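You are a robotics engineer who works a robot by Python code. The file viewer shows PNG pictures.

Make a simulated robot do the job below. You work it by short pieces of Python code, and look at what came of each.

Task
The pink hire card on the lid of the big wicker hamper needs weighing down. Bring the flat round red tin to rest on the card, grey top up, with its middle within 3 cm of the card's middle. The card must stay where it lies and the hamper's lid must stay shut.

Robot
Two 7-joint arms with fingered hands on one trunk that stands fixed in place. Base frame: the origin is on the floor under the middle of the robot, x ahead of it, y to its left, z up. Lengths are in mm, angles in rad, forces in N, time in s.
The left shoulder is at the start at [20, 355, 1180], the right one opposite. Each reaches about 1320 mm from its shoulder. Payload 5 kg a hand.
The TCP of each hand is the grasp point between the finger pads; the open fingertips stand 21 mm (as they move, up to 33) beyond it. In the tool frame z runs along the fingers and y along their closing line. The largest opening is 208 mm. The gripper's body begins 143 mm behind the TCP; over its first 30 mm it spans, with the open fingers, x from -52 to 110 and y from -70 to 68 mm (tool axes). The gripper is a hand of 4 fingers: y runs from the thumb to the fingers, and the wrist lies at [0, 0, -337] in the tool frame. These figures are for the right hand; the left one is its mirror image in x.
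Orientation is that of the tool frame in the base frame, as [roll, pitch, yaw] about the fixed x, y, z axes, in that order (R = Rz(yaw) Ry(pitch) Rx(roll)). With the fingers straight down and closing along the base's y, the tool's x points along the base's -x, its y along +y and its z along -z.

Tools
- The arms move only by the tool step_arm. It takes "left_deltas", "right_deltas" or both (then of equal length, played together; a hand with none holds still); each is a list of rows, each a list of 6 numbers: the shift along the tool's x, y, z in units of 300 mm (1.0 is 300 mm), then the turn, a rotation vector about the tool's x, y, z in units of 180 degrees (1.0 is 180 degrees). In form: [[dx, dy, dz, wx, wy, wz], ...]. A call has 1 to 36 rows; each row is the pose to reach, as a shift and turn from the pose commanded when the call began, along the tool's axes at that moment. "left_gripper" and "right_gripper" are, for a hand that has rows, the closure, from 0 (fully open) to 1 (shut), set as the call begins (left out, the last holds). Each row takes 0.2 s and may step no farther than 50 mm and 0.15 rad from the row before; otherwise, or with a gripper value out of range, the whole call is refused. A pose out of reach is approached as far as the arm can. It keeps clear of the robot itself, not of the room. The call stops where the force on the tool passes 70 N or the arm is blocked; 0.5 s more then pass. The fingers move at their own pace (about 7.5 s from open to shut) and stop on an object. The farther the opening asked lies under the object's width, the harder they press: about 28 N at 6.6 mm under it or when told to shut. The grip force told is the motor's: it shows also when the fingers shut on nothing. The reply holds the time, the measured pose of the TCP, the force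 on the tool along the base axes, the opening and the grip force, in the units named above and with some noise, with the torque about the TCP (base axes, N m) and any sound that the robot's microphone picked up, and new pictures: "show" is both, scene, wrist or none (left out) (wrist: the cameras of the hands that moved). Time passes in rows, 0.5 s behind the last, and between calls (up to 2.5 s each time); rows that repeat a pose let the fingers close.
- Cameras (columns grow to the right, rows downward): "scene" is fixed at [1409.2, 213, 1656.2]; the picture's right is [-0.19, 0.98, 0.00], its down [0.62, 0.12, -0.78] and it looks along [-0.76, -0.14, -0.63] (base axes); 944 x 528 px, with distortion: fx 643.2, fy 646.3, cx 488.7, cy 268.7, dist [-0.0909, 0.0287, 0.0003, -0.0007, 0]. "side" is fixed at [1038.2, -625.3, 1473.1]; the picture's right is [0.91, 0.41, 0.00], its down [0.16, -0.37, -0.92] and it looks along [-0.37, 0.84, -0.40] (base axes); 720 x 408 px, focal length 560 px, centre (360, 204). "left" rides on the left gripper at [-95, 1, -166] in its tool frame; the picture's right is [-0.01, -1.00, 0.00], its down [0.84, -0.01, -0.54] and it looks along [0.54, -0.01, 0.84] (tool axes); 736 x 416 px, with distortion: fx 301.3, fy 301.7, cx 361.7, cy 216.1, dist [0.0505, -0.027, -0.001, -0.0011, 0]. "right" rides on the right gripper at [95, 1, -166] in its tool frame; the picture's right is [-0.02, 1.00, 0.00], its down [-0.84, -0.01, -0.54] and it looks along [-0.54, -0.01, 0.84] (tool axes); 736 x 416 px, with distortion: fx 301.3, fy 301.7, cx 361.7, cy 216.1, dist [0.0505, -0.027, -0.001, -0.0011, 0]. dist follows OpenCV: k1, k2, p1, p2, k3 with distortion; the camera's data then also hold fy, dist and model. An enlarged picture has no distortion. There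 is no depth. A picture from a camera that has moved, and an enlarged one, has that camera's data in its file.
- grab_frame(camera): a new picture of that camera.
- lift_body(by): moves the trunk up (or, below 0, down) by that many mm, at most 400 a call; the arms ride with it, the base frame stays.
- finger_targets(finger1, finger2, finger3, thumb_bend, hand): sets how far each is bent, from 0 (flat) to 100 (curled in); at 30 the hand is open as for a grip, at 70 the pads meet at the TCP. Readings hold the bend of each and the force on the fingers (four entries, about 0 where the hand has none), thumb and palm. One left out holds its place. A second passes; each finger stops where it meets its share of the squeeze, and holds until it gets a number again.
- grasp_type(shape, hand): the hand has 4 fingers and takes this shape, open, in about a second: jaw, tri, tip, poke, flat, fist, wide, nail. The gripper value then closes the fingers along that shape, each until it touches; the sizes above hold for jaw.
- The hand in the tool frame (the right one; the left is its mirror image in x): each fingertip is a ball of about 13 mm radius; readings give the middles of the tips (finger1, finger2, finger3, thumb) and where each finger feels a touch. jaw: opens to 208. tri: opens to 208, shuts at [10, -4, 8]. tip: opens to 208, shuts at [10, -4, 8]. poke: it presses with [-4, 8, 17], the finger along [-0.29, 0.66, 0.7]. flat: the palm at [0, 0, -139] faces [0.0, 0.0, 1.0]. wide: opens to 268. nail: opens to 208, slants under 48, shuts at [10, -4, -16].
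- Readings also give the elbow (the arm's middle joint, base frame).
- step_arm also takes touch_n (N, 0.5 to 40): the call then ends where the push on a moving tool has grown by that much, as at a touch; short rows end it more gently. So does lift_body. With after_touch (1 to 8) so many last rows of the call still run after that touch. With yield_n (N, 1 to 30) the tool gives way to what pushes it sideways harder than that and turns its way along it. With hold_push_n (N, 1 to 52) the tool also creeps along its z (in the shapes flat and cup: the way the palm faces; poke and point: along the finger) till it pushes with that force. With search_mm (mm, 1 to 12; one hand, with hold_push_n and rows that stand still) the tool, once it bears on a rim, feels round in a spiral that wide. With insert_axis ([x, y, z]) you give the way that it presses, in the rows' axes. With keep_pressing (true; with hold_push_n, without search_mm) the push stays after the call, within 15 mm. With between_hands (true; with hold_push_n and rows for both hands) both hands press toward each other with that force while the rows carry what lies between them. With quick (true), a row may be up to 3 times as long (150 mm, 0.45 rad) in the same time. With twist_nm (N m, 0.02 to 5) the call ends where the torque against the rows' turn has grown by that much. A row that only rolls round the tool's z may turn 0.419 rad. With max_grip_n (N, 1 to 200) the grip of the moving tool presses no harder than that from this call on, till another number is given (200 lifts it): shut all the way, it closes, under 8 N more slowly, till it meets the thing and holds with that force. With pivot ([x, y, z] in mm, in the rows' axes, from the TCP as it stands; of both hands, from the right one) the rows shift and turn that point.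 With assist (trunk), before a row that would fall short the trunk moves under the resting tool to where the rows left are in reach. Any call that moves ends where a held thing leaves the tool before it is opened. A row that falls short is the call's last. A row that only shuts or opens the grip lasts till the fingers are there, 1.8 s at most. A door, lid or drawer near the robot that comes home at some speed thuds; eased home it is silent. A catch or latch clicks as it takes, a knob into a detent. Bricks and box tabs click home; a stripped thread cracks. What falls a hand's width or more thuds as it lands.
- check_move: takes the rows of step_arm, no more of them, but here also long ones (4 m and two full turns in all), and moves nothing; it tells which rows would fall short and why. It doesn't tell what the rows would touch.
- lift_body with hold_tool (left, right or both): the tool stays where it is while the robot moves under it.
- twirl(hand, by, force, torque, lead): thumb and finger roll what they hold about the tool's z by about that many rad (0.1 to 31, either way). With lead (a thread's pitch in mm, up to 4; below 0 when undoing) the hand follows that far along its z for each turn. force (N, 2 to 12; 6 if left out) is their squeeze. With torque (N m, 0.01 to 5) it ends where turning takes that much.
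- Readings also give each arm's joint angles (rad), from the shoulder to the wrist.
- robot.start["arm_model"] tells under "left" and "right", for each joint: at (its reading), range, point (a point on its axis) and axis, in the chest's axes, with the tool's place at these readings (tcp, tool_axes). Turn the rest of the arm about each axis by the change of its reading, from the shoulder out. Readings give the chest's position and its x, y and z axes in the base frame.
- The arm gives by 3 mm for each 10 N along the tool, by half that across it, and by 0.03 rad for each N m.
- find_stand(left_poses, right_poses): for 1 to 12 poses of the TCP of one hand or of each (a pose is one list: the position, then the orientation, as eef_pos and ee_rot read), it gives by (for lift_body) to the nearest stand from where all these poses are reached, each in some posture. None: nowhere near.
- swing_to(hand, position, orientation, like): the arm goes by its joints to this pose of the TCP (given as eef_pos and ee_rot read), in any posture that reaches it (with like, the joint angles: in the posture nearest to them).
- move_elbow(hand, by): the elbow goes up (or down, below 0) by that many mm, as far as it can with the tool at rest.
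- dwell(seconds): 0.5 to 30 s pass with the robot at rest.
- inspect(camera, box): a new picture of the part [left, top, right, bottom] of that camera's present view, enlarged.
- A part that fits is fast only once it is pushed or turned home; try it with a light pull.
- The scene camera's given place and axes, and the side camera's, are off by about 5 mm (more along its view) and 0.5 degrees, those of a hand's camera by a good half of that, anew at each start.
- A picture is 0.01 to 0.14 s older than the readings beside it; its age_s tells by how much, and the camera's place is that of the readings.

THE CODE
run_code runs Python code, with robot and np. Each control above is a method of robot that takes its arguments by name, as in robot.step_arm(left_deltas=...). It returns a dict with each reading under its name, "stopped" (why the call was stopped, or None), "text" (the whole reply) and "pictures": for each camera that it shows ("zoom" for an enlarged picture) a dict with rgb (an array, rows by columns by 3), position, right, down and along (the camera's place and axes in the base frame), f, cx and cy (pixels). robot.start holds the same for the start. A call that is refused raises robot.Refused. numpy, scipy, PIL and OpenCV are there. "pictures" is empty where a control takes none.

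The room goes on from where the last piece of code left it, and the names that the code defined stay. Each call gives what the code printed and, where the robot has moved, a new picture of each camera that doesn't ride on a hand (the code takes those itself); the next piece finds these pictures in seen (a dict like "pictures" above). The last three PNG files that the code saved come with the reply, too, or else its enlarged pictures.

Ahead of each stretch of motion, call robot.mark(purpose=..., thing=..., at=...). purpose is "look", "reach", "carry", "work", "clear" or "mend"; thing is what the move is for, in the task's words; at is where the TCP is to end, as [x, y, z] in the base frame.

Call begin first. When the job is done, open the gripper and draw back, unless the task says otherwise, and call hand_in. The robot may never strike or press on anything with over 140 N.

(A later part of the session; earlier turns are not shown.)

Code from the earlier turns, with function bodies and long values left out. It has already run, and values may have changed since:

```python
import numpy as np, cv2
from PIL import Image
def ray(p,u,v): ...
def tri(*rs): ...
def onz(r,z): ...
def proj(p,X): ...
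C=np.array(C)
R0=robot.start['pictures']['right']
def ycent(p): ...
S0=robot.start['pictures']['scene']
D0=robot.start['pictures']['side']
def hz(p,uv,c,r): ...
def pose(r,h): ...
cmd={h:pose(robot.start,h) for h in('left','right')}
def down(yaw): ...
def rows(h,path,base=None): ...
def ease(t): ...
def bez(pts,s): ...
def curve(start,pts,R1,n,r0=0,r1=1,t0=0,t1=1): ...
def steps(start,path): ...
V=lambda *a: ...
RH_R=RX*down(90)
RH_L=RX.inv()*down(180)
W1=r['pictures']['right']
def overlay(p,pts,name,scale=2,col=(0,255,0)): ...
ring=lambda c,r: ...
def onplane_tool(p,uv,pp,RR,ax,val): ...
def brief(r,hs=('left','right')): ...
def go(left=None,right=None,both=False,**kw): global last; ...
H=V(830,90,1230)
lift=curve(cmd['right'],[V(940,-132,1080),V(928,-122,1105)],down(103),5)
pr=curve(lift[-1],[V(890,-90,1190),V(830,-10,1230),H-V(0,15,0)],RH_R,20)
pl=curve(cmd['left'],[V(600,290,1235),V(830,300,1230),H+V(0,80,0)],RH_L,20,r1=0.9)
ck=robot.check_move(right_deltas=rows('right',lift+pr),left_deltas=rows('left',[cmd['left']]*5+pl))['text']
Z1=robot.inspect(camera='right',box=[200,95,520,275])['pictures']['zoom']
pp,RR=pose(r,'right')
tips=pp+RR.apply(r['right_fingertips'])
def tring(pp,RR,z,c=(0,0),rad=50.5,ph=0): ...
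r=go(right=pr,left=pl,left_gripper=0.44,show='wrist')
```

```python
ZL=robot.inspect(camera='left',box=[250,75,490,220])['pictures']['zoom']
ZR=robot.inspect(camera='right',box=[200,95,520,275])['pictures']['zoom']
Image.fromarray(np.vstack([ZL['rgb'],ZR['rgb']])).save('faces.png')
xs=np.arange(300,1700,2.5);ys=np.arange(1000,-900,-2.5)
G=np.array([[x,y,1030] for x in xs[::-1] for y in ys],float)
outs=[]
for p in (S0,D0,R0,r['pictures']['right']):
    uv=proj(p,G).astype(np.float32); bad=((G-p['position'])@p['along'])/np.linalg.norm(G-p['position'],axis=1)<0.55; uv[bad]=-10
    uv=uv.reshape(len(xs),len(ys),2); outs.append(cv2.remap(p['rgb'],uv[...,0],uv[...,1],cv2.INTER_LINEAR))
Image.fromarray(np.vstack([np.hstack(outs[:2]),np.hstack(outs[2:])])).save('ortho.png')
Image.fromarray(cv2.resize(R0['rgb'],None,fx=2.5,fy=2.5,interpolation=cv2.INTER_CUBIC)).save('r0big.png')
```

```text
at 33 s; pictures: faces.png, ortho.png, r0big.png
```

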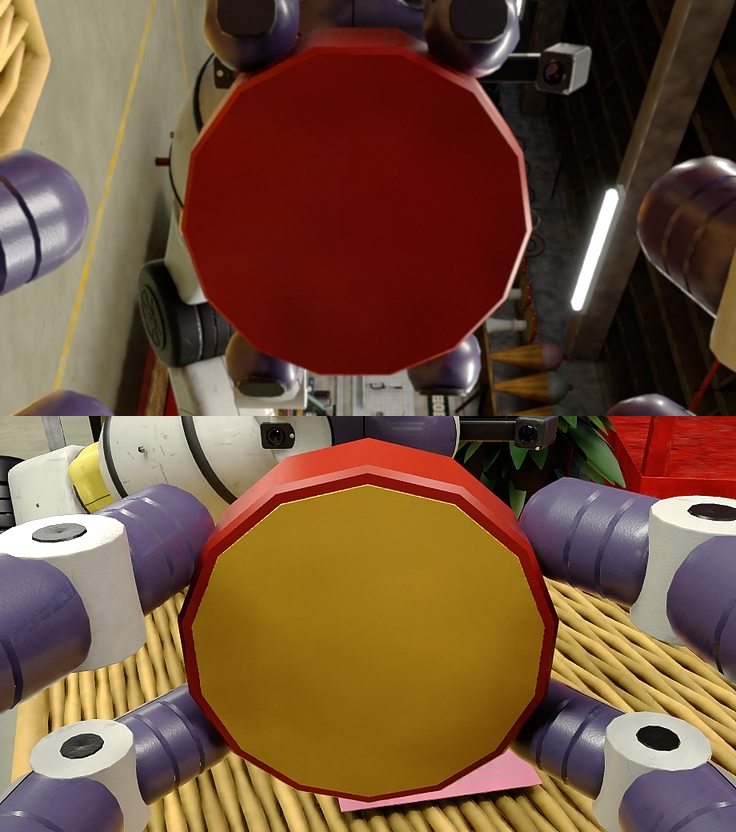

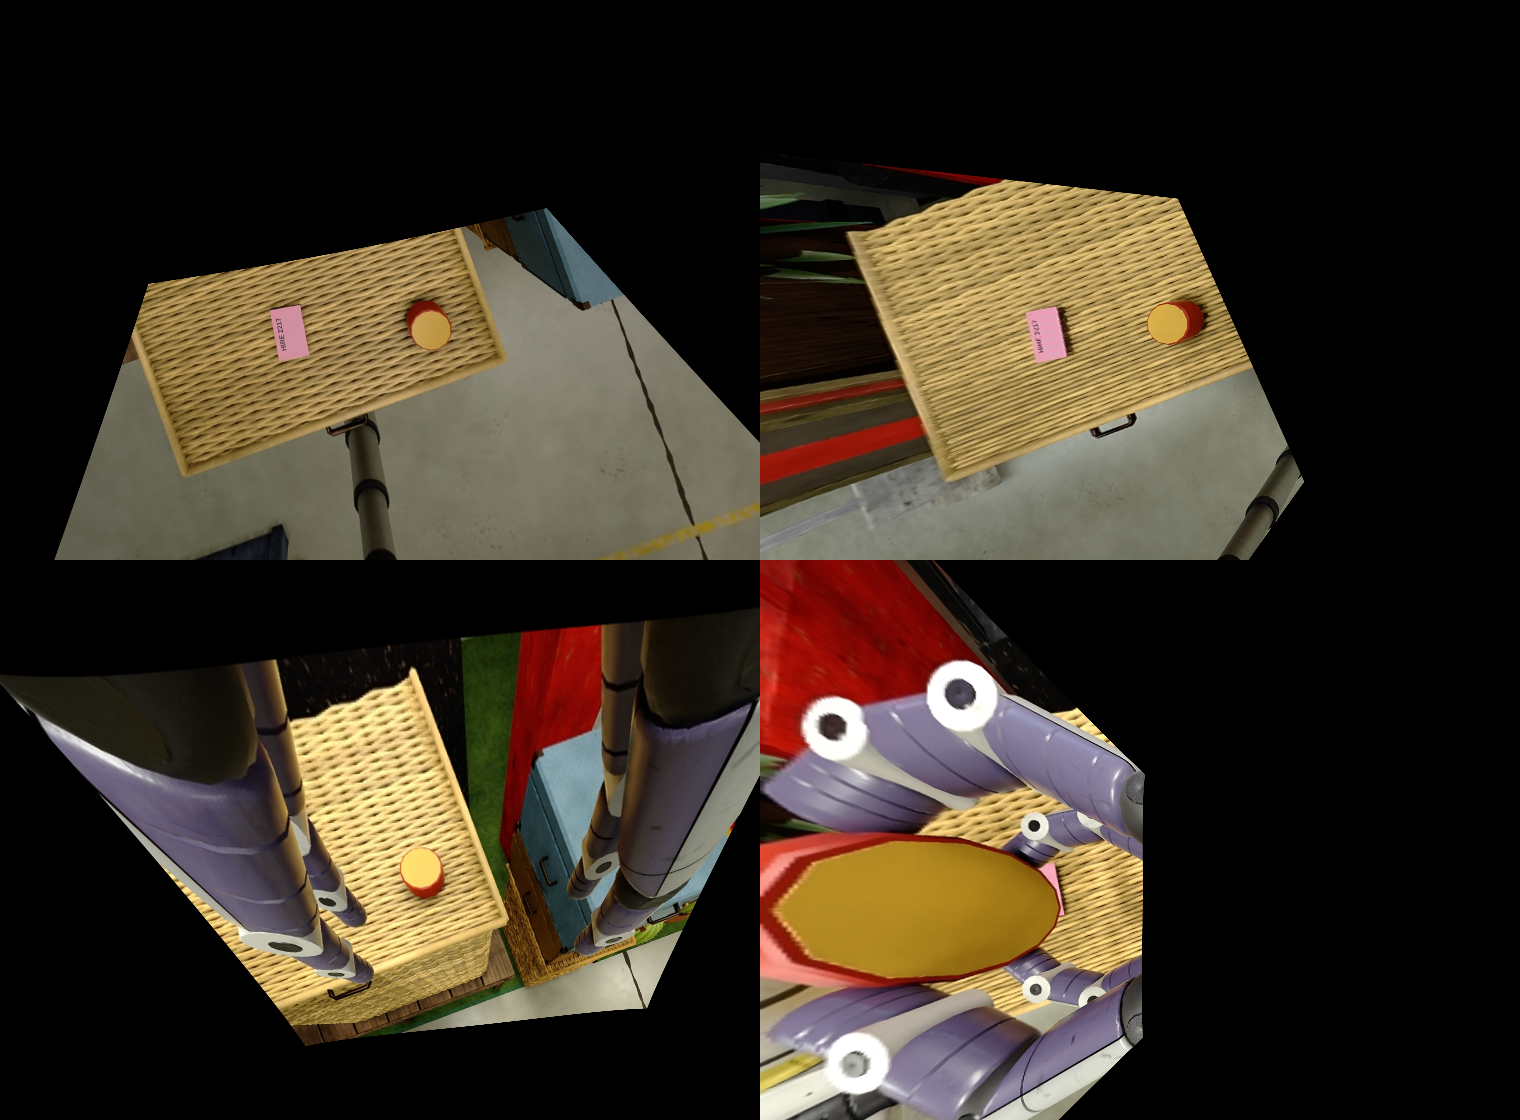

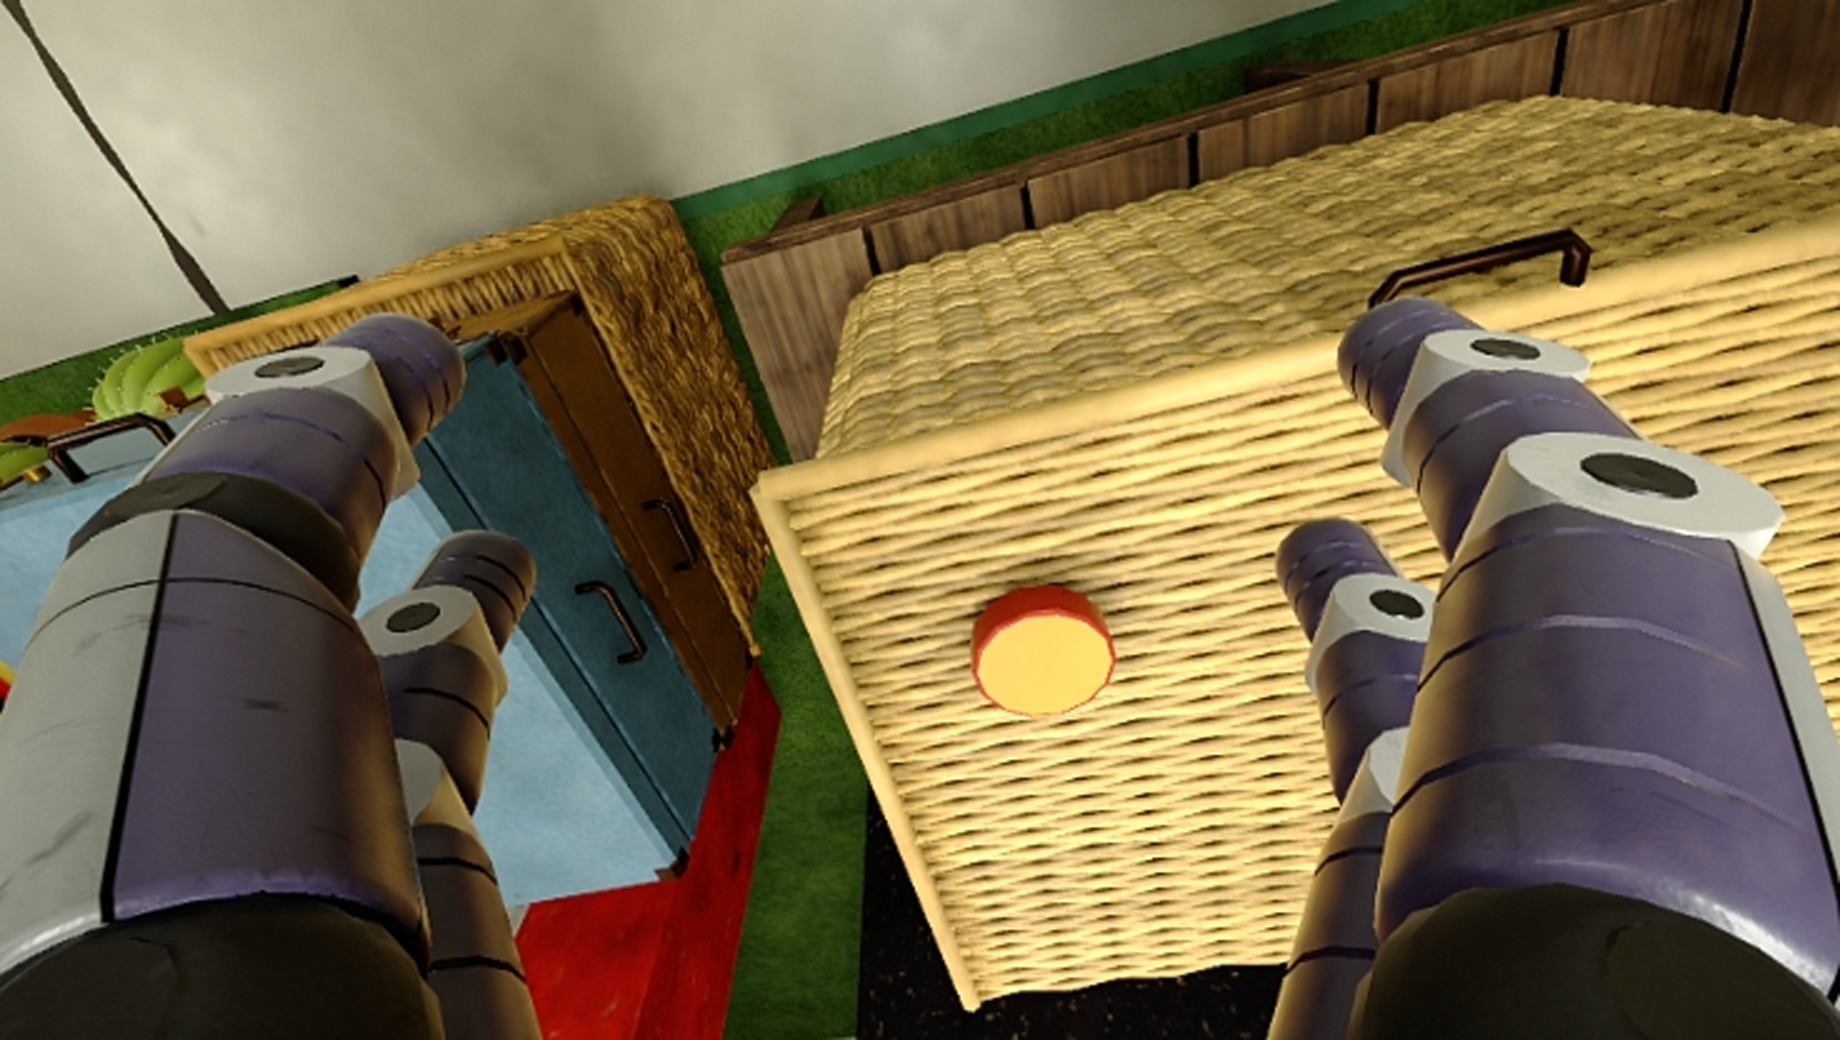

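```python
Image.fromarray(cv2.resize(R0['rgb'][225:320,0:80],None,fx=8,fy=8,interpolation=cv2.INTER_CUBIC)).save('speck.png')
print('trunk corner',tri(ray(S0,76,350),ray(W1,283,358)))
for z in (800,900,1000): 
    X=onz(ray(R0,0,275),z);print(X,proj(r['pictures']['left'],X),np.linalg.norm(X-V(20,-355,1180)))
Cm=C.mean(0)
for yaw in (100,145,190):
    print(yaw,robot.find_stand(right_poses=[[866,278,z,np.pi,0,np.radians(yaw)] for z in (1062,1110)])['text'])
    print(robot.check_move(right_deltas=rows('right',[cmd['right'],(V(800,150,1130),down(yaw)),(V(866,278,1085),down(yaw)),(V(866,278,1061),down(yaw))]),left_deltas=rows('left',[(V(600,520,1250),down(187))]*4))['text'])
```

```text
trunk corner (array([ 845.545, -575.269,  916.801]), [3.2, 3.2])
[ 1289.82  -1174.493   800.   ] [[ 239.95  -109.061]] 1558.3361940230707
[ 1178.539 -1026.139   900.   ] [[262.135 -76.743]] 1367.8597159708722
[1067.258 -877.784 1000.   ] [[287.761 -38.811]] 1184.2523123172823
100 by: None
right hand would fall short: row 2, 3, 4 (row 2: the arm would meet the robot's body; short by 6.0 mm and 0.07 rad; no clear posture reaches the last pose from here; with assist the robot looks for a place from which the rows are in reach)
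left fingertips at the last pose, as now bent (base frame): [[620.0, 593.0, 1241.0], [562.0, 586.0, 1241.0], [579.0, 445.0, 1241.0], [637.0, 452.0, 1240.0]]
right fingertips at the last pose, as now bent (base frame): [[912.0, 316.0, 1053.0], [922.0, 259.0, 1053.0], [821.0, 241.0, 1053.0], [812.0, 298.0, 1053.0]]
145 by: None
right hand would fall short: row 2, 3, 4 (row 2: the arm would meet the robot's body; short by 11.0 mm and 0.157 rad; no clear posture reaches the last pose from here; with assist the robot looks for a place from which the rows are in reach)
left fingertips at the last pose, as now bent (base frame): [[620.0, 593.0, 1241.0], [562.0, 586.0, 1241.0], [579.0, 445.0, 1241.0], [637.0, 452.0, 1240.0]]
right fingertips at the last pose, as now bent (base frame): [[873.0, 337.0, 1053.0], [920.0, 304.0, 1053.0], [861.0, 219.0, 1053.0], [814.0, 254.0, 1053.0]]
190 by: None
right hand would fall short: row 2, 3, 4 (row 2: the arm is stretched; short by 59.0 mm and 1.012 rad; no clear posture reaches the last pose from here; with assist the robot looks for a place from which the rows are in reach)
left fingertips at the last pose, as now bent (base frame): [[620.0, 593.0, 1241.0], [562.0, 586.0, 1241.0], [579.0, 445.0, 1241.0], [637.0, 452.0, 1240.0]]
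right fingertips at the last pose, as now bent (base frame): [[830.0, 324.0, 1053.0], [887.0, 334.0, 1053.0], [905.0, 232.0, 1053.0], [847.0, 223.0, 1053.0]]
at 33 s; pictures: scene, side, speck.png
```

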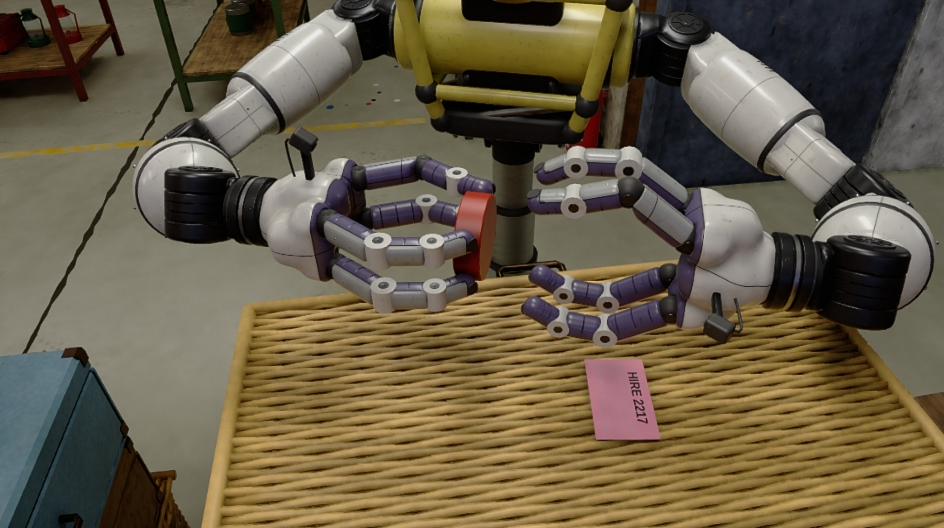

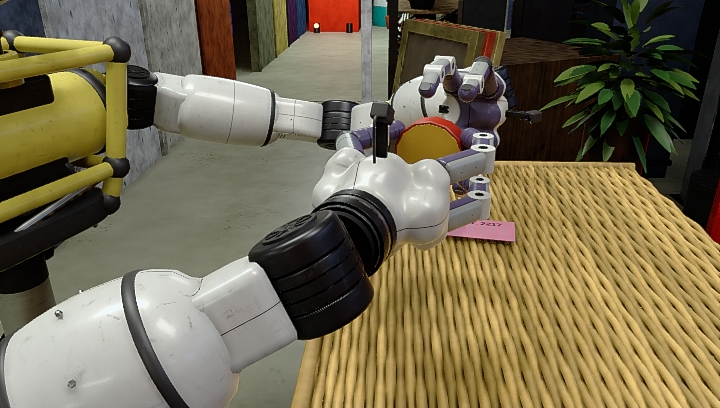

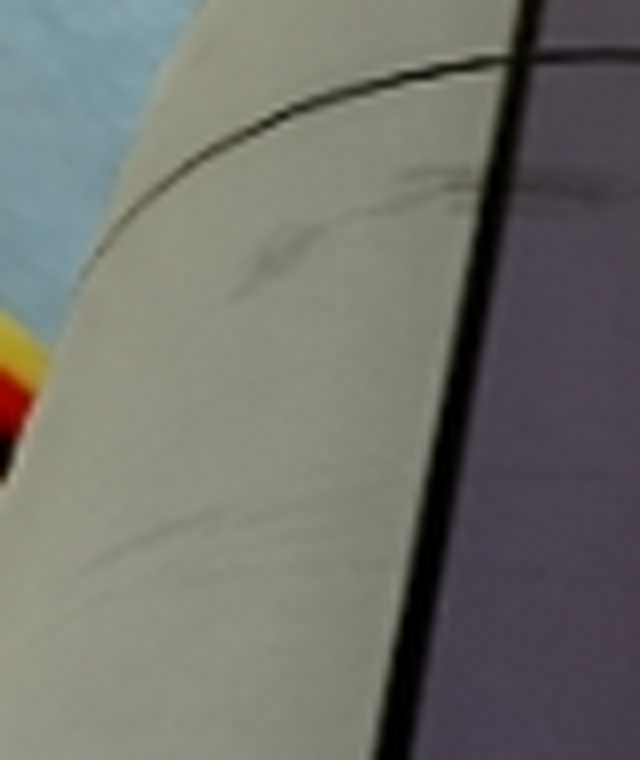

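```python
for M in (V(790,110,0),V(790,90,0),V(795,70,0)):
    pr=curve(cmd['right'],[V(815,75,1200),M+V(0,0,1150),M+V(0,0,1072)],down(90),20,r1=0.85)
    pl=curve(cmd['left'],[V(828,300,1230),V(815,M[1]+280,1160)],down(193),20,r1=0.95,t1=0.8)
    print(M,steps(cmd['right'],pr),steps(cmd['left'],pl))
    print(robot.check_move(right_deltas=rows('right',pr+[(M+V(0,0,1058),down(90))]),left_deltas=rows('left',pl+[pl[-1]]))['text'])
```

```text
[790. 110.   0.] (np.float64(13.509228476485154), 0.13843981467579702) (np.float64(21.728029656189776), 0.1249065315706346)
every row is in reach
left fingertips at the last pose, as now bent (base frame): [[827.0, 464.0, 1151.0], [770.0, 451.0, 1151.0], [802.0, 313.0, 1151.0], [858.0, 326.0, 1150.0]]
right fingertips at the last pose, as now bent (base frame): [[842.0, 140.0, 1050.0], [842.0, 82.0, 1050.0], [739.0, 82.0, 1050.0], [740.0, 140.0, 1050.0]]
[790.  90.   0.] (np.float64(13.198715872015963), 0.13843981467579702) (np.float64(20.123125297246197), 0.1249065315706346)
every row is in reach
left fingertips at the last pose, as now bent (base frame): [[827.0, 444.0, 1151.0], [770.0, 431.0, 1151.0], [802.0, 293.0, 1151.0], [858.0, 306.0, 1150.0]]
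right fingertips at the last pose, as now bent (base frame): [[842.0, 120.0, 1050.0], [842.0, 62.0, 1049.0], [739.0, 62.0, 1050.0], [740.0, 120.0, 1050.0]]
[795.  70.   0.] (np.float64(13.05340040479691), 0.13843981467579702) (np.float64(18.855239954543347), 0.1249065315706346)
every row is in reach
left fingertips at the last pose, as now bent (base frame): [[827.0, 424.0, 1151.0], [770.0, 411.0, 1151.0], [802.0, 273.0, 1151.0], [858.0, 286.0, 1150.0]]
right fingertips at the last pose, as now bent (base frame): [[847.0, 100.0, 1050.0], [847.0, 42.0, 1049.0], [744.0, 42.0, 1049.0], [745.0, 100.0, 1050.0]]
at 33 s; pictures: scene, side
```

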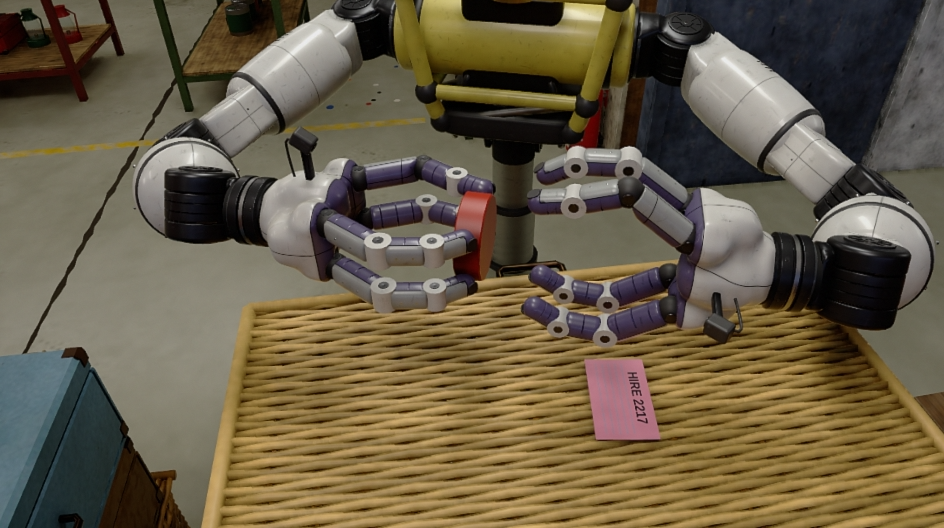

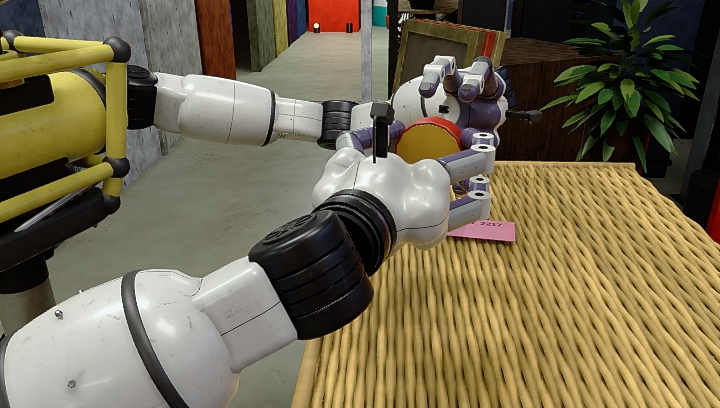

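```python
M=V(795,85,0)
robot.mark(purpose='mend',thing='flat round red tin',at=[795,85,1072])
pr=curve(cmd['right'],[V(815,75,1200),M+V(0,0,1150),M+V(0,0,1073)],down(90),20,r1=0.85)
pl=curve(cmd['left'],[V(828,300,1230),V(815,M[1]+280,1160)],down(193),20,r1=0.9,t1=0.8)
r=go(right=pr,left=pl)
if not r['stopped']:
    robot.mark(purpose='carry',thing='flat round red tin',at=[795,85,1060])
    r=go(right=[(M+V(0,0,z),down(90)) for z in np.arange(1070,1054,-2.)],touch_n=4,show='wrist')
    Image.fromarray(r['pictures']['right']['rgb']).save('w2.png')
```

```text
t 37.7 stopped: None
left_eef_pos: [814.4, 364.2, 1159.9]
left_ee_rot: [-3.139, 0.0, -2.912]
left_wrist_force: [0.2, 1.0, -0.5]
left_moment: [-0.02, -0.01, 0.0]
left_grip_width: 116.4
left_grasp_force: 0.1
left_bend: [48.0, 48.0, 48.0, 48.0]
left_finger forces: [0.1, 0.0, 0.1, 0.1, 0.0, 0.1]
left_fingertips: [[-28.7, 71.6, 8.9], [29.1, 70.3, 8.4], [29.4, -71.1, 8.2], [-28.6, -71.2, 8.9]]
left_joint angles: [1.988, 0.576, -1.637, 1.187, -1.302, 1.848, -0.705]
left_elbow: [430.5, 601.4, 1359.2]
right_eef_pos: [796.5, 86.5, 1073.0]
right_ee_rot: [-3.138, -0.004, 1.571]
right_wrist_force: [0.1, 0.0, -4.0]
right_moment: [-0.03, 0.0, 0.01]
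right_grip_width: 78.1
right_grasp_force: 13.9
right_bend: [55.0, 55.0, 55.0, 55.0]
right_finger forces: [11.9, 11.8, 13.0, 0.0, 11.9, 0.0]
right_fingertips: [[28.9, 51.2, 8.3], [-28.8, 50.6, 8.1], [-28.9, -52.0, 8.3], [29.3, -50.6, 7.8]]
right_touch: [[24.1, 43.5, 8.4], [-24.4, 43.4, 8.3], [-24.3, -43.9, 8.0], [24.1, -42.6, 7.7]]
right_joint angles: [1.92, -0.091, -1.703, 0.859, 1.943, -1.676, 0.944]
right_elbow: [496.3, -274.3, 1348.2]
left joints allow a turn about the tool's z of: [2.269, -3.84]
right joints allow a turn about the tool's z of: [2.094, -3.84]
chest position: [0.4, 0.5, 1179.5]
t 39.7 stopped: stopped in row 8 (right hand): the force on the tool changed by as much as was asked; the commanded pose now lies on the row's line, as far along as the tool got
right_eef_pos: [796.1, 84.9, 1059.7]
right_ee_rot: [-3.137, -0.004, 1.571]
right_wrist_force: [-0.2, -0.2, -2.3]
right_moment: [0.04, 0.04, 0.04]
right_grip_width: 78.1
right_grasp_force: 13.7
right_bend: [55.0, 55.0, 55.0, 55.0]
right_finger forces: [11.8, 11.9, 12.7, 0.1, 12.0, 0.0]
right_fingertips: [[28.9, 51.2, 8.3], [-28.8, 50.6, 8.1], [-28.9, -52.0, 8.3], [29.3, -50.6, 7.8]]
right_touch: [[24.3, 43.3, 7.7], [-24.4, 42.8, 8.2], [-23.3, -44.7, 8.9], [24.2, -42.7, 7.6]]
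right_joint angles: [1.913, -0.08, -1.717, 0.881, 1.948, -1.655, 0.953]
right_elbow: [497.8, -278.4, 1343.6]
right joints allow a turn about the tool's z of: [2.094, -3.84]
chest position: [1.5, 1.3, 1180.4]
stopped in row 8 (right hand): the force on the tool changed by as much as was asked; the commanded pose now lies on the row's line, as far along as the tool got
at 40 s; pictures: scene, side, w2.png
```

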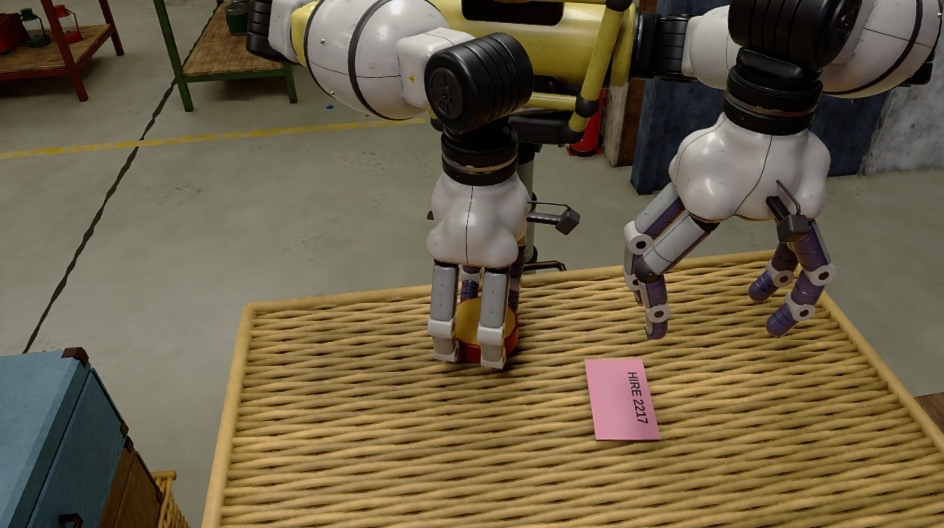

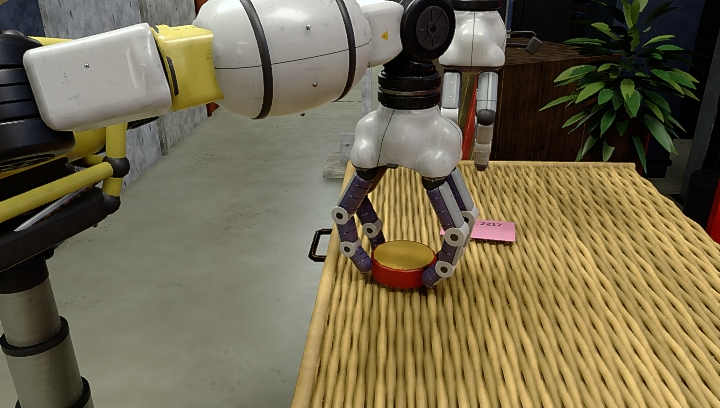

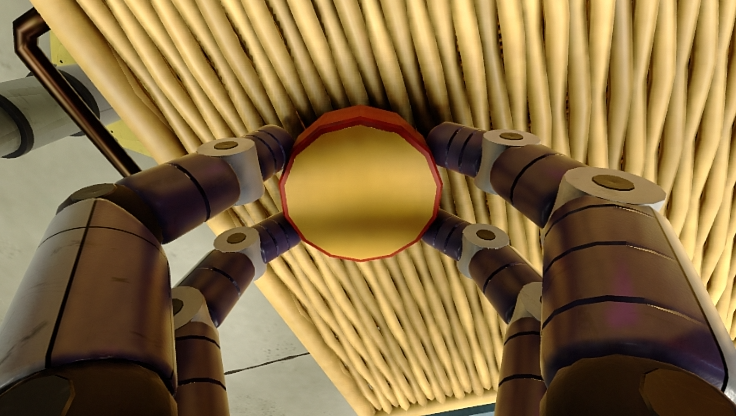

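```python
T2=np.array(r['right_eef_pos'])
robot.mark(purpose='clear',thing='flat round red tin',at=[730,-220,1190])
r=go(right=[cmd['right']],right_gripper=1-112/208)
p0=cmd['right'][0]
pr=curve(cmd['right'],[p0+V(0,0,90),p0+V(0,0,130),V(730,-220,1190)],down(90),17,t1=0.88)
pl=curve(cmd['left'],[V(805,220,1160),V(796,85,1160),V(796,85.5,1104)],down(193),17,t0=0.25)
print(steps(cmd['right'],pr),steps(cmd['left'],pl),min(a[0][1]-b[0][1] for a,b in zip(pl,pr)))
ck=robot.check_move(right_deltas=rows('right',pr),left_deltas=rows('left',pl))['text'];print(ck)
print(np.array([np.r_[b[0],a[0]] for a,b in zip(pl,pr)]))
```

```text
t 40.9 stopped: None
right_eef_pos: [796.2, 85.0, 1059.7]
right_ee_rot: [-3.14, -0.004, 1.571]
right_wrist_force: [0.8, 0.6, -0.3]
right_mean force: [0.13, 0.1, -0.38]
right_moment: [-0.02, 0.01, -0.03]
right_grip_width: 111.6
right_grasp_force: 0.1
right_bend: [48.0, 48.0, 48.0, 48.0]
right_finger forces: [0.0, 0.0, 0.1, 0.0, 0.0, 0.0]
right_fingertips: [[29.2, 68.8, 8.3], [-29.2, 69.0, 8.2], [-29.7, -69.5, 8.9], [30.0, -68.3, 8.3]]
right_joint angles: [1.913, -0.08, -1.717, 0.883, 1.946, -1.655, 0.953]
right_elbow: [497.8, -278.4, 1343.6]
right joints allow a turn about the tool's z of: [2.094, -3.84]
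chest position: [1.4, 1.3, 1180.4]
(np.float64(49.62803050011784), 0.0005370916720424455) (np.float64(41.22882466694377), 3.7284192466878395e-17) 234.59854394134038
every row is in reach
left fingertips at the last pose, as now bent (base frame): [[807.0, 159.0, 1096.0], [751.0, 146.0, 1096.0], [783.0, 8.0, 1096.0], [840.0, 21.0, 1095.0]]
right fingertips at the last pose, as now bent (base frame): [[798.0, -190.0, 1183.0], [798.0, -248.0, 1183.0], [660.0, -248.0, 1182.0], [660.0, -189.0, 1182.0]]
[[ 796.1     84.899 1063.133  815.     365.    1160.   ]
 [ 796.092   84.864 1072.53   815.     365.    1160.   ]
 [ 796.025   84.552 1086.292  815.     365.    1160.   ]
 [ 795.738   83.231 1102.683  815.     365.    1160.   ]
 [ 794.932   79.513 1120.028  814.701  360.665 1160.   ]
 [ 793.179   71.427 1136.863  813.469  342.761 1159.992]
 [ 789.998   56.756 1152.037  811.472  313.663 1159.904]
 [ 784.979   33.602 1164.773  808.944  276.691 1159.491]
 [ 777.921    1.048 1174.681  806.15   235.646 1158.283]
 [ 768.975  -40.219 1181.735  803.367  194.596 1155.649]
 [ 758.728  -87.484 1186.222  800.854  157.423 1150.981]
 [ 748.226 -135.927 1188.659  798.818  127.221 1143.955]
 [ 738.889 -179.    1189.694  797.37   105.718 1134.783]
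 [ 732.317 -209.311 1189.973  796.508   92.917 1124.385]
 [ 730.    -220.    1190.     796.116   87.141 1114.387]
 [ 730.    -220.    1190.     796.008   85.597 1106.887]
 [ 730.    -220.    1190.     796.      85.5   1104.   ]]
at 41 s; pictures: scene, side
```

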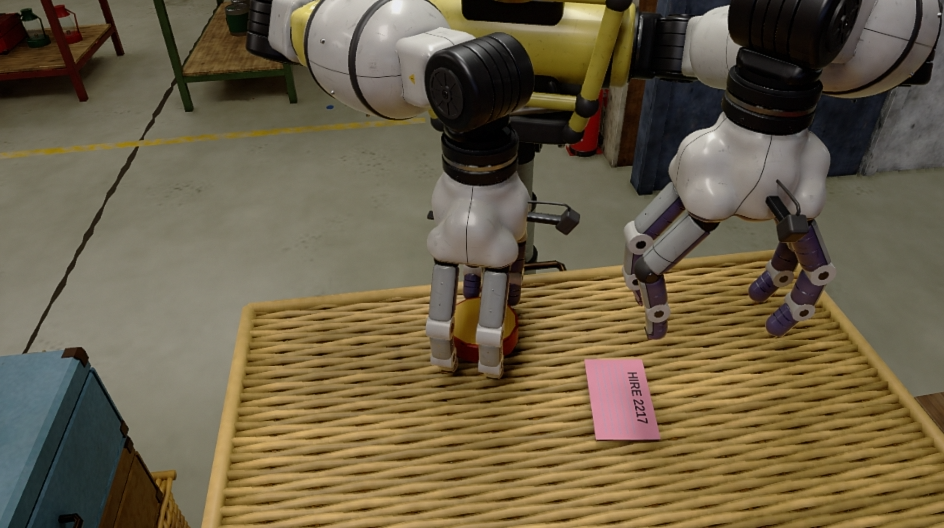

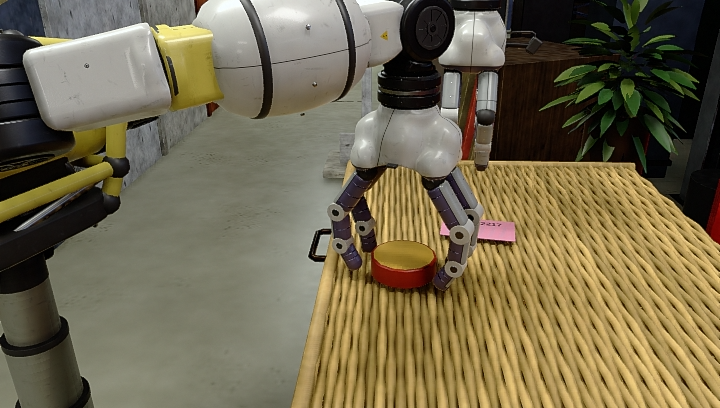

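```python
pr=curve(cmd['right'],[p0+V(0,0,90),p0+V(0,-40,130),V(730,-220,1190)],down(90),20,t1=0.76)
pl=curve(cmd['left'],[V(805,230,1160),V(796,85,1160),V(796.5,86,1104)],down(193),20,t0=0.3)
print(steps(cmd['right'],pr),steps(cmd['left'],pl),min(a[0][1]-b[0][1] for a,b in zip(pl,pr)))
robot.mark(purpose='reach',thing='flat round red tin',at=[796,85,1060])
r=go(right=pr,left=pl)
Z1=robot.inspect(camera='left',box=[220,85,500,245])['pictures']['zoom']
Z2=robot.inspect(camera='side',box=[310,185,500,300])['pictures']['zoom']
Z3=robot.inspect(camera='scene',box=[385,255,595,375])['pictures']['zoom']
pp,RR=pose(r,'left');tips=pp+RR.apply(r['left_fingertips'])
for Z,n in((Z1,'z1.png'),(Z2,'z2.png'),(Z3,'z3.png')): overlay(Z,np.vstack([ring(T2,50.5),tips]),n)
```

```text
(np.float64(45.14271108637592), 0.0004555315727705621) (np.float64(37.91806490920703), 3.493683333598348e-17) 280.1188504714239
t 45.4 stopped: None
left_eef_pos: [795.2, 84.4, 1103.5]
left_ee_rot: [-3.141, 0.0, -2.912]
left_wrist_force: [0.6, -0.1, 0.0]
left_moment: [0.05, -0.05, 0.02]
left_grip_width: 116.4
left_grasp_force: 0.1
left_bend: [48.0, 48.0, 48.0, 48.0]
left_finger forces: [0.1, 0.0, 0.1, 0.0, 0.1, 0.1]
left_fingertips: [[-28.7, 71.6, 8.9], [29.1, 70.3, 8.4], [29.4, -71.1, 8.2], [-28.6, -71.2, 8.9]]
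left_joint angles: [1.92, 0.234, -1.613, 1.157, -1.274, 1.74, -0.4]
left_elbow: [492.9, 438.5, 1352.9]
right_eef_pos: [727.4, -217.6, 1190.8]
right_ee_rot: [-3.141, -0.002, 1.573]
right_wrist_force: [0.4, -0.3, -0.3]
right_moment: [0.0, -0.07, -0.01]
right_grip_width: 111.7
right_grasp_force: 0.1
right_bend: [48.0, 48.0, 48.0, 48.0]
right_finger forces: [0.0, 0.1, 0.0, 0.0, 0.1, 0.0]
right_fingertips: [[29.2, 68.8, 8.3], [-29.2, 69.0, 8.2], [-29.7, -69.5, 8.9], [30.0, -68.3, 8.3]]
right_joint angles: [2.082, 0.49, -1.656, 1.391, 1.99, -1.801, 0.929]
right_elbow: [428.9, -565.0, 1404.6]
left joints allow a turn about the tool's z of: [2.618, -3.491]
right joints allow a turn about the tool's z of: [2.443, -4.014]
chest position: [1.3, 1.3, 1180.3]
at 45 s; pictures: scene, side, z1.png, z2.png, z3.png
```

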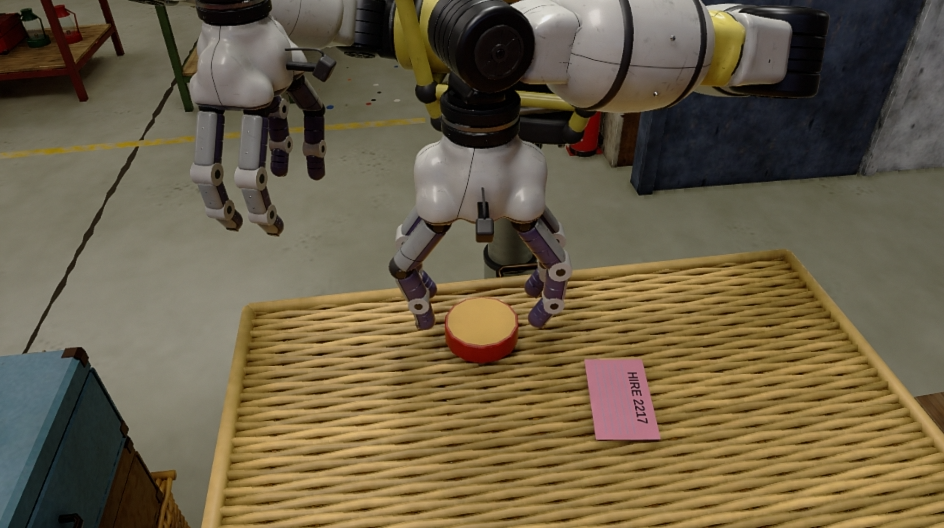

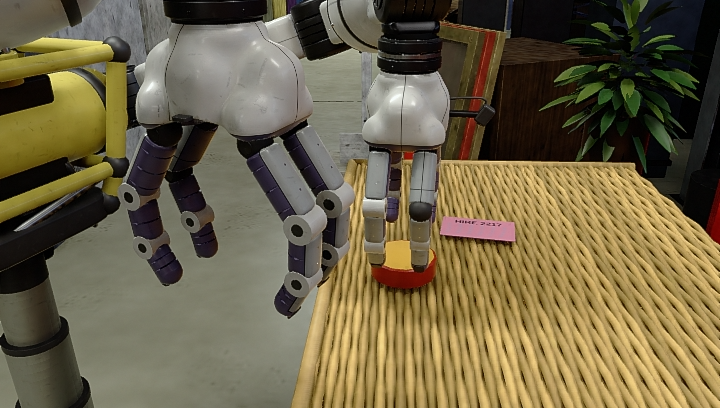

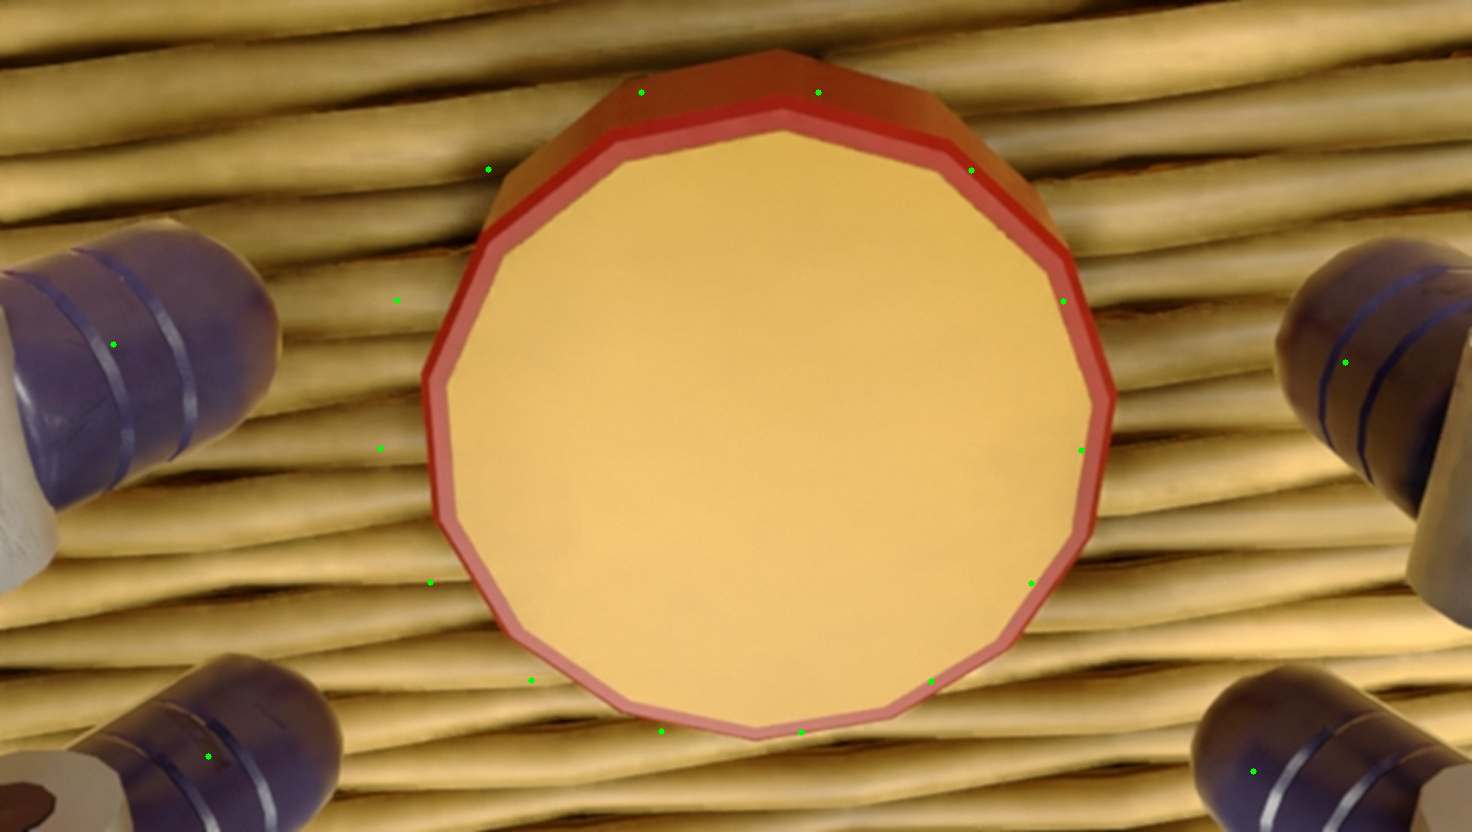

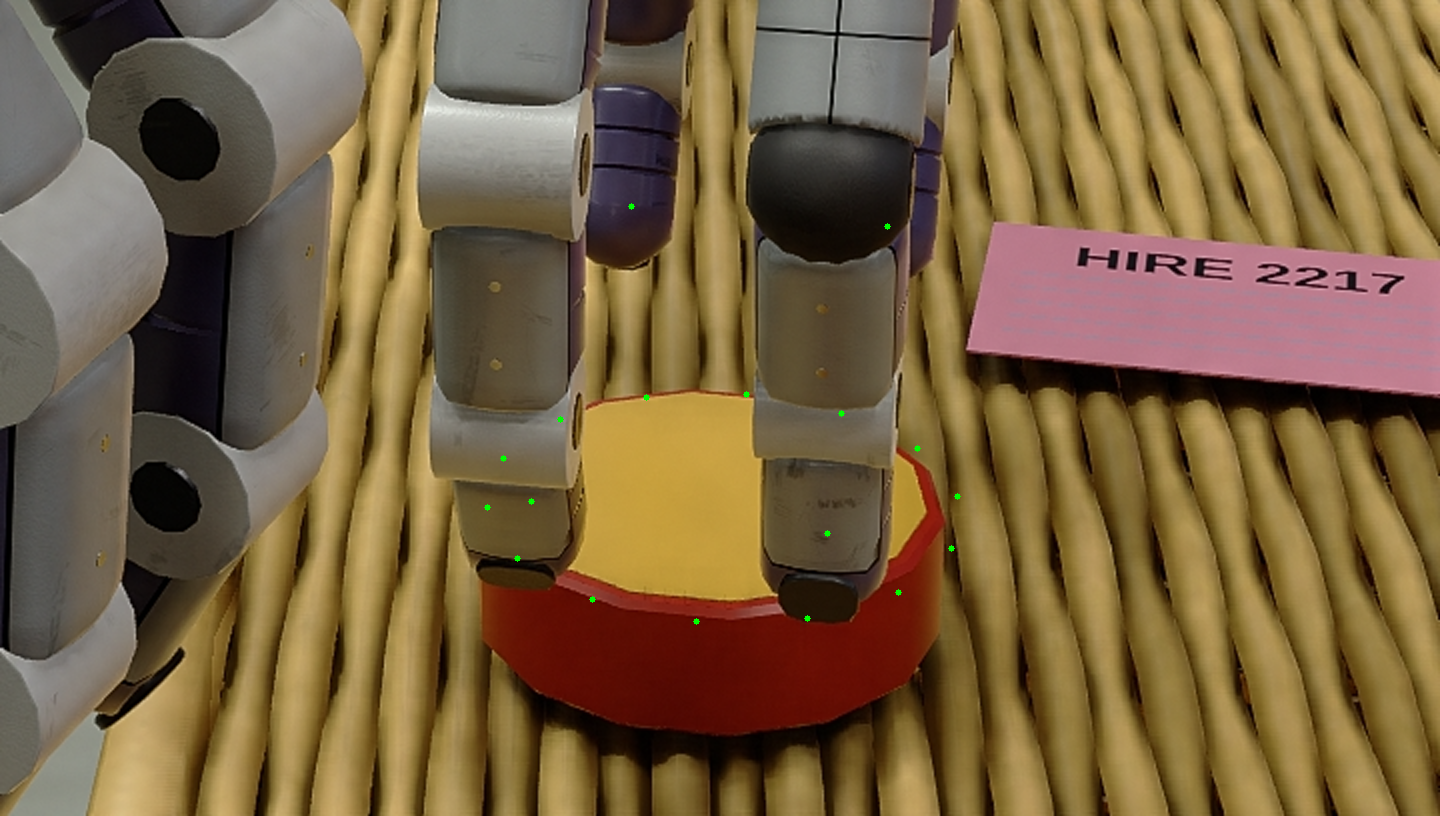

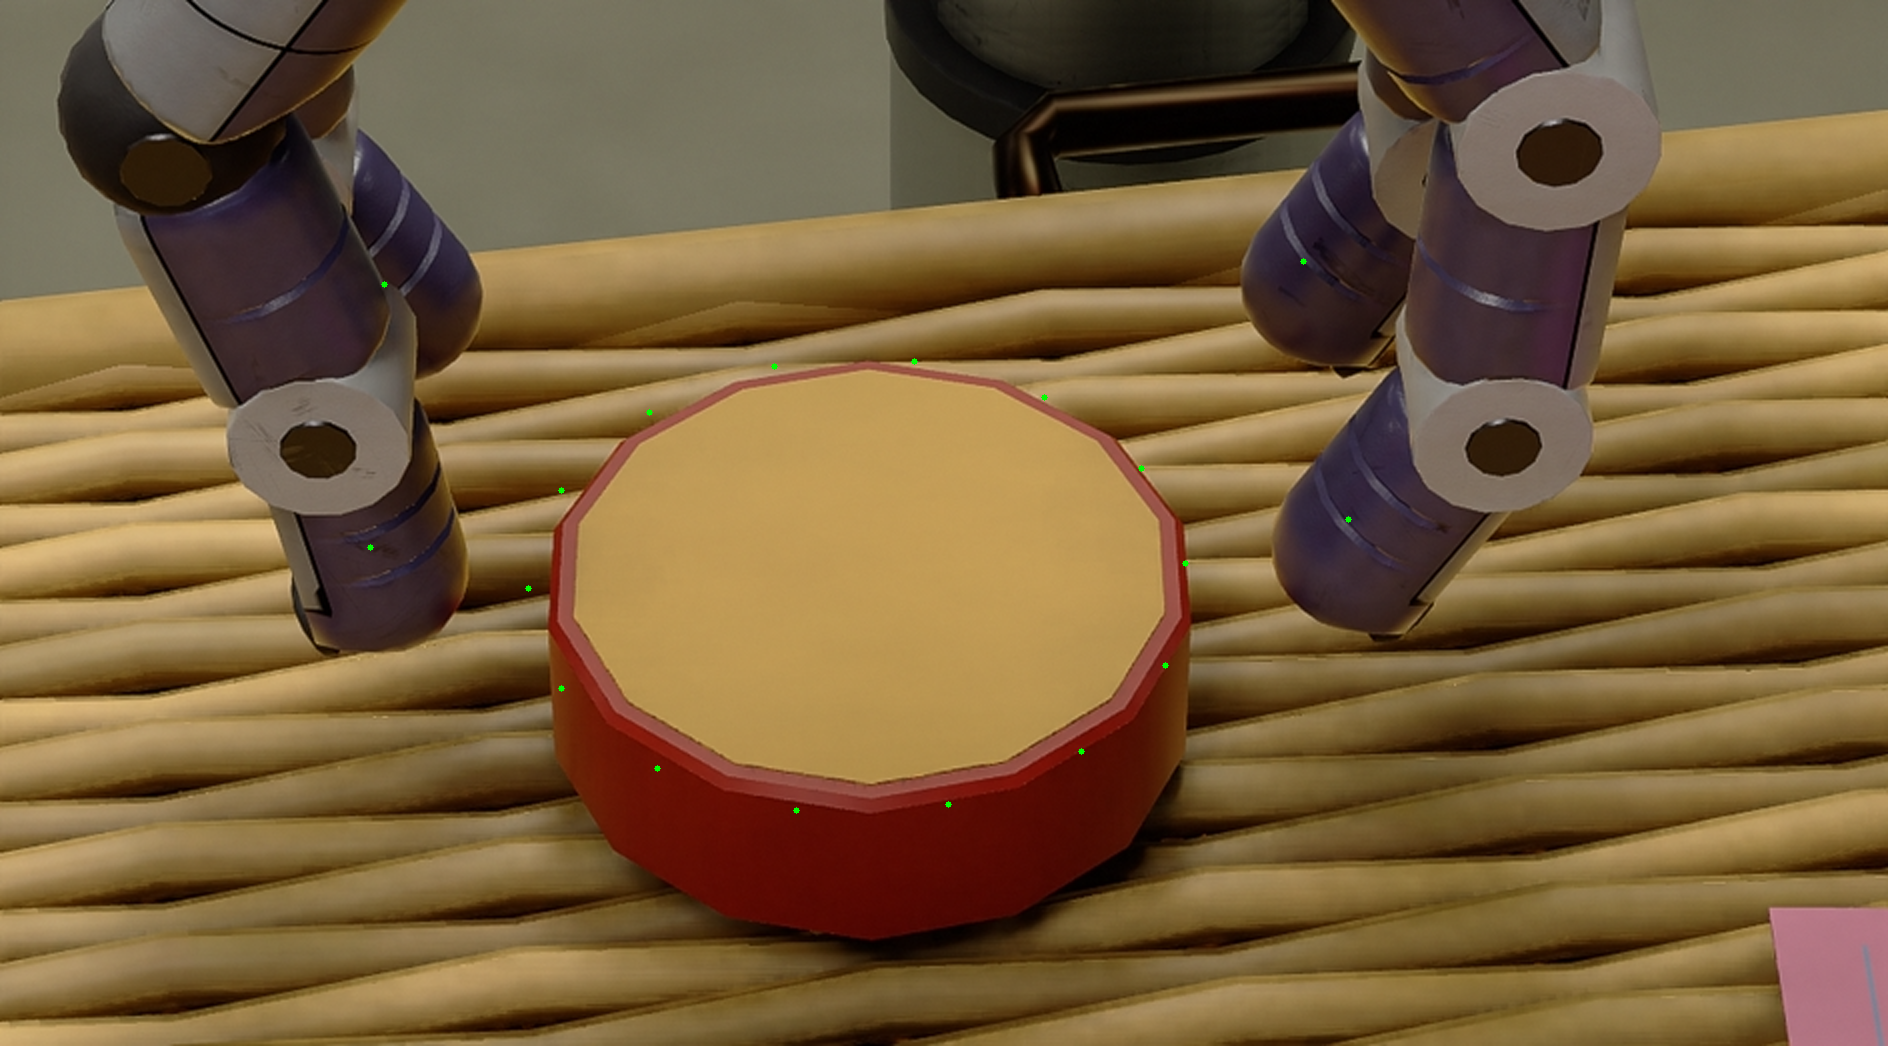

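```python
robot.mark(purpose='reach',thing='flat round red tin',at=[796,85,1060])
r=go(left=curve(cmd['left'],[V(796.3,86,1060.3)],down(193),6),left_gripper=1-104/208,touch_n=5)
if not r['stopped']:
    r=go(left=[cmd['left']]*3,left_gripper=1-75/208,show='wrist')
    Image.fromarray(r['pictures']['left']['rgb']).save('w3.png')
```

```text
t 47.7 stopped: None
left_eef_pos: [795.9, 84.4, 1061.3]
left_ee_rot: [-3.141, 0.0, -2.912]
left_wrist_force: [-0.1, 0.2, 0.3]
left_moment: [0.0, 0.04, 0.02]
left_grip_width: 103.5
left_grasp_force: 0.1
left_bend: [50.0, 50.0, 50.0, 50.0]
left_finger forces: [0.1, 0.0, 0.0, 0.0, 0.0, 0.1]
left_fingertips: [[-29.4, 64.5, 8.7], [28.8, 64.5, 8.1], [29.0, -63.5, 8.0], [-28.8, -64.8, 8.3]]
left_joint angles: [1.887, 0.25, -1.642, 1.203, -1.288, 1.686, -0.382]
left_elbow: [501.1, 446.6, 1334.0]
left joints allow a turn about the tool's z of: [2.618, -3.491]
chest position: [1.4, 1.3, 1180.8]
t 49.2 stopped: None
left_eef_pos: [794.9, 83.9, 1059.6]
left_ee_rot: [-3.138, 0.0, -2.912]
left_wrist_force: [-0.9, -0.3, -0.1]
left_mean force: [-0.27, 0.39, -0.18]
left_moment: [-0.04, -0.02, 0.0]
left_grip_width: 79.7
left_grasp_force: 17.6
left_bend: [55.0, 55.0, 55.0, 55.0]
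left_finger forces: [15.8, 15.3, 15.1, 0.0, 13.9, 0.0]
left_fingertips: [[-28.6, 52.2, 7.9], [29.5, 51.0, 8.6], [28.5, -50.4, 8.1], [-29.5, -51.4, 8.5]]
left_touch: [[-26.5, 43.5, 7.9], [25.2, 41.8, 8.4], [25.9, -42.0, 8.0], [-25.9, -42.4, 7.6]]
left_joint angles: [1.885, 0.251, -1.642, 1.21, -1.288, 1.682, -0.38]
left_elbow: [498.3, 446.9, 1333.9]
left joints allow a turn about the tool's z of: [2.618, -3.491]
chest position: [1.5, 1.3, 1180.8]
at 49 s; pictures: scene, side, w3.png
```

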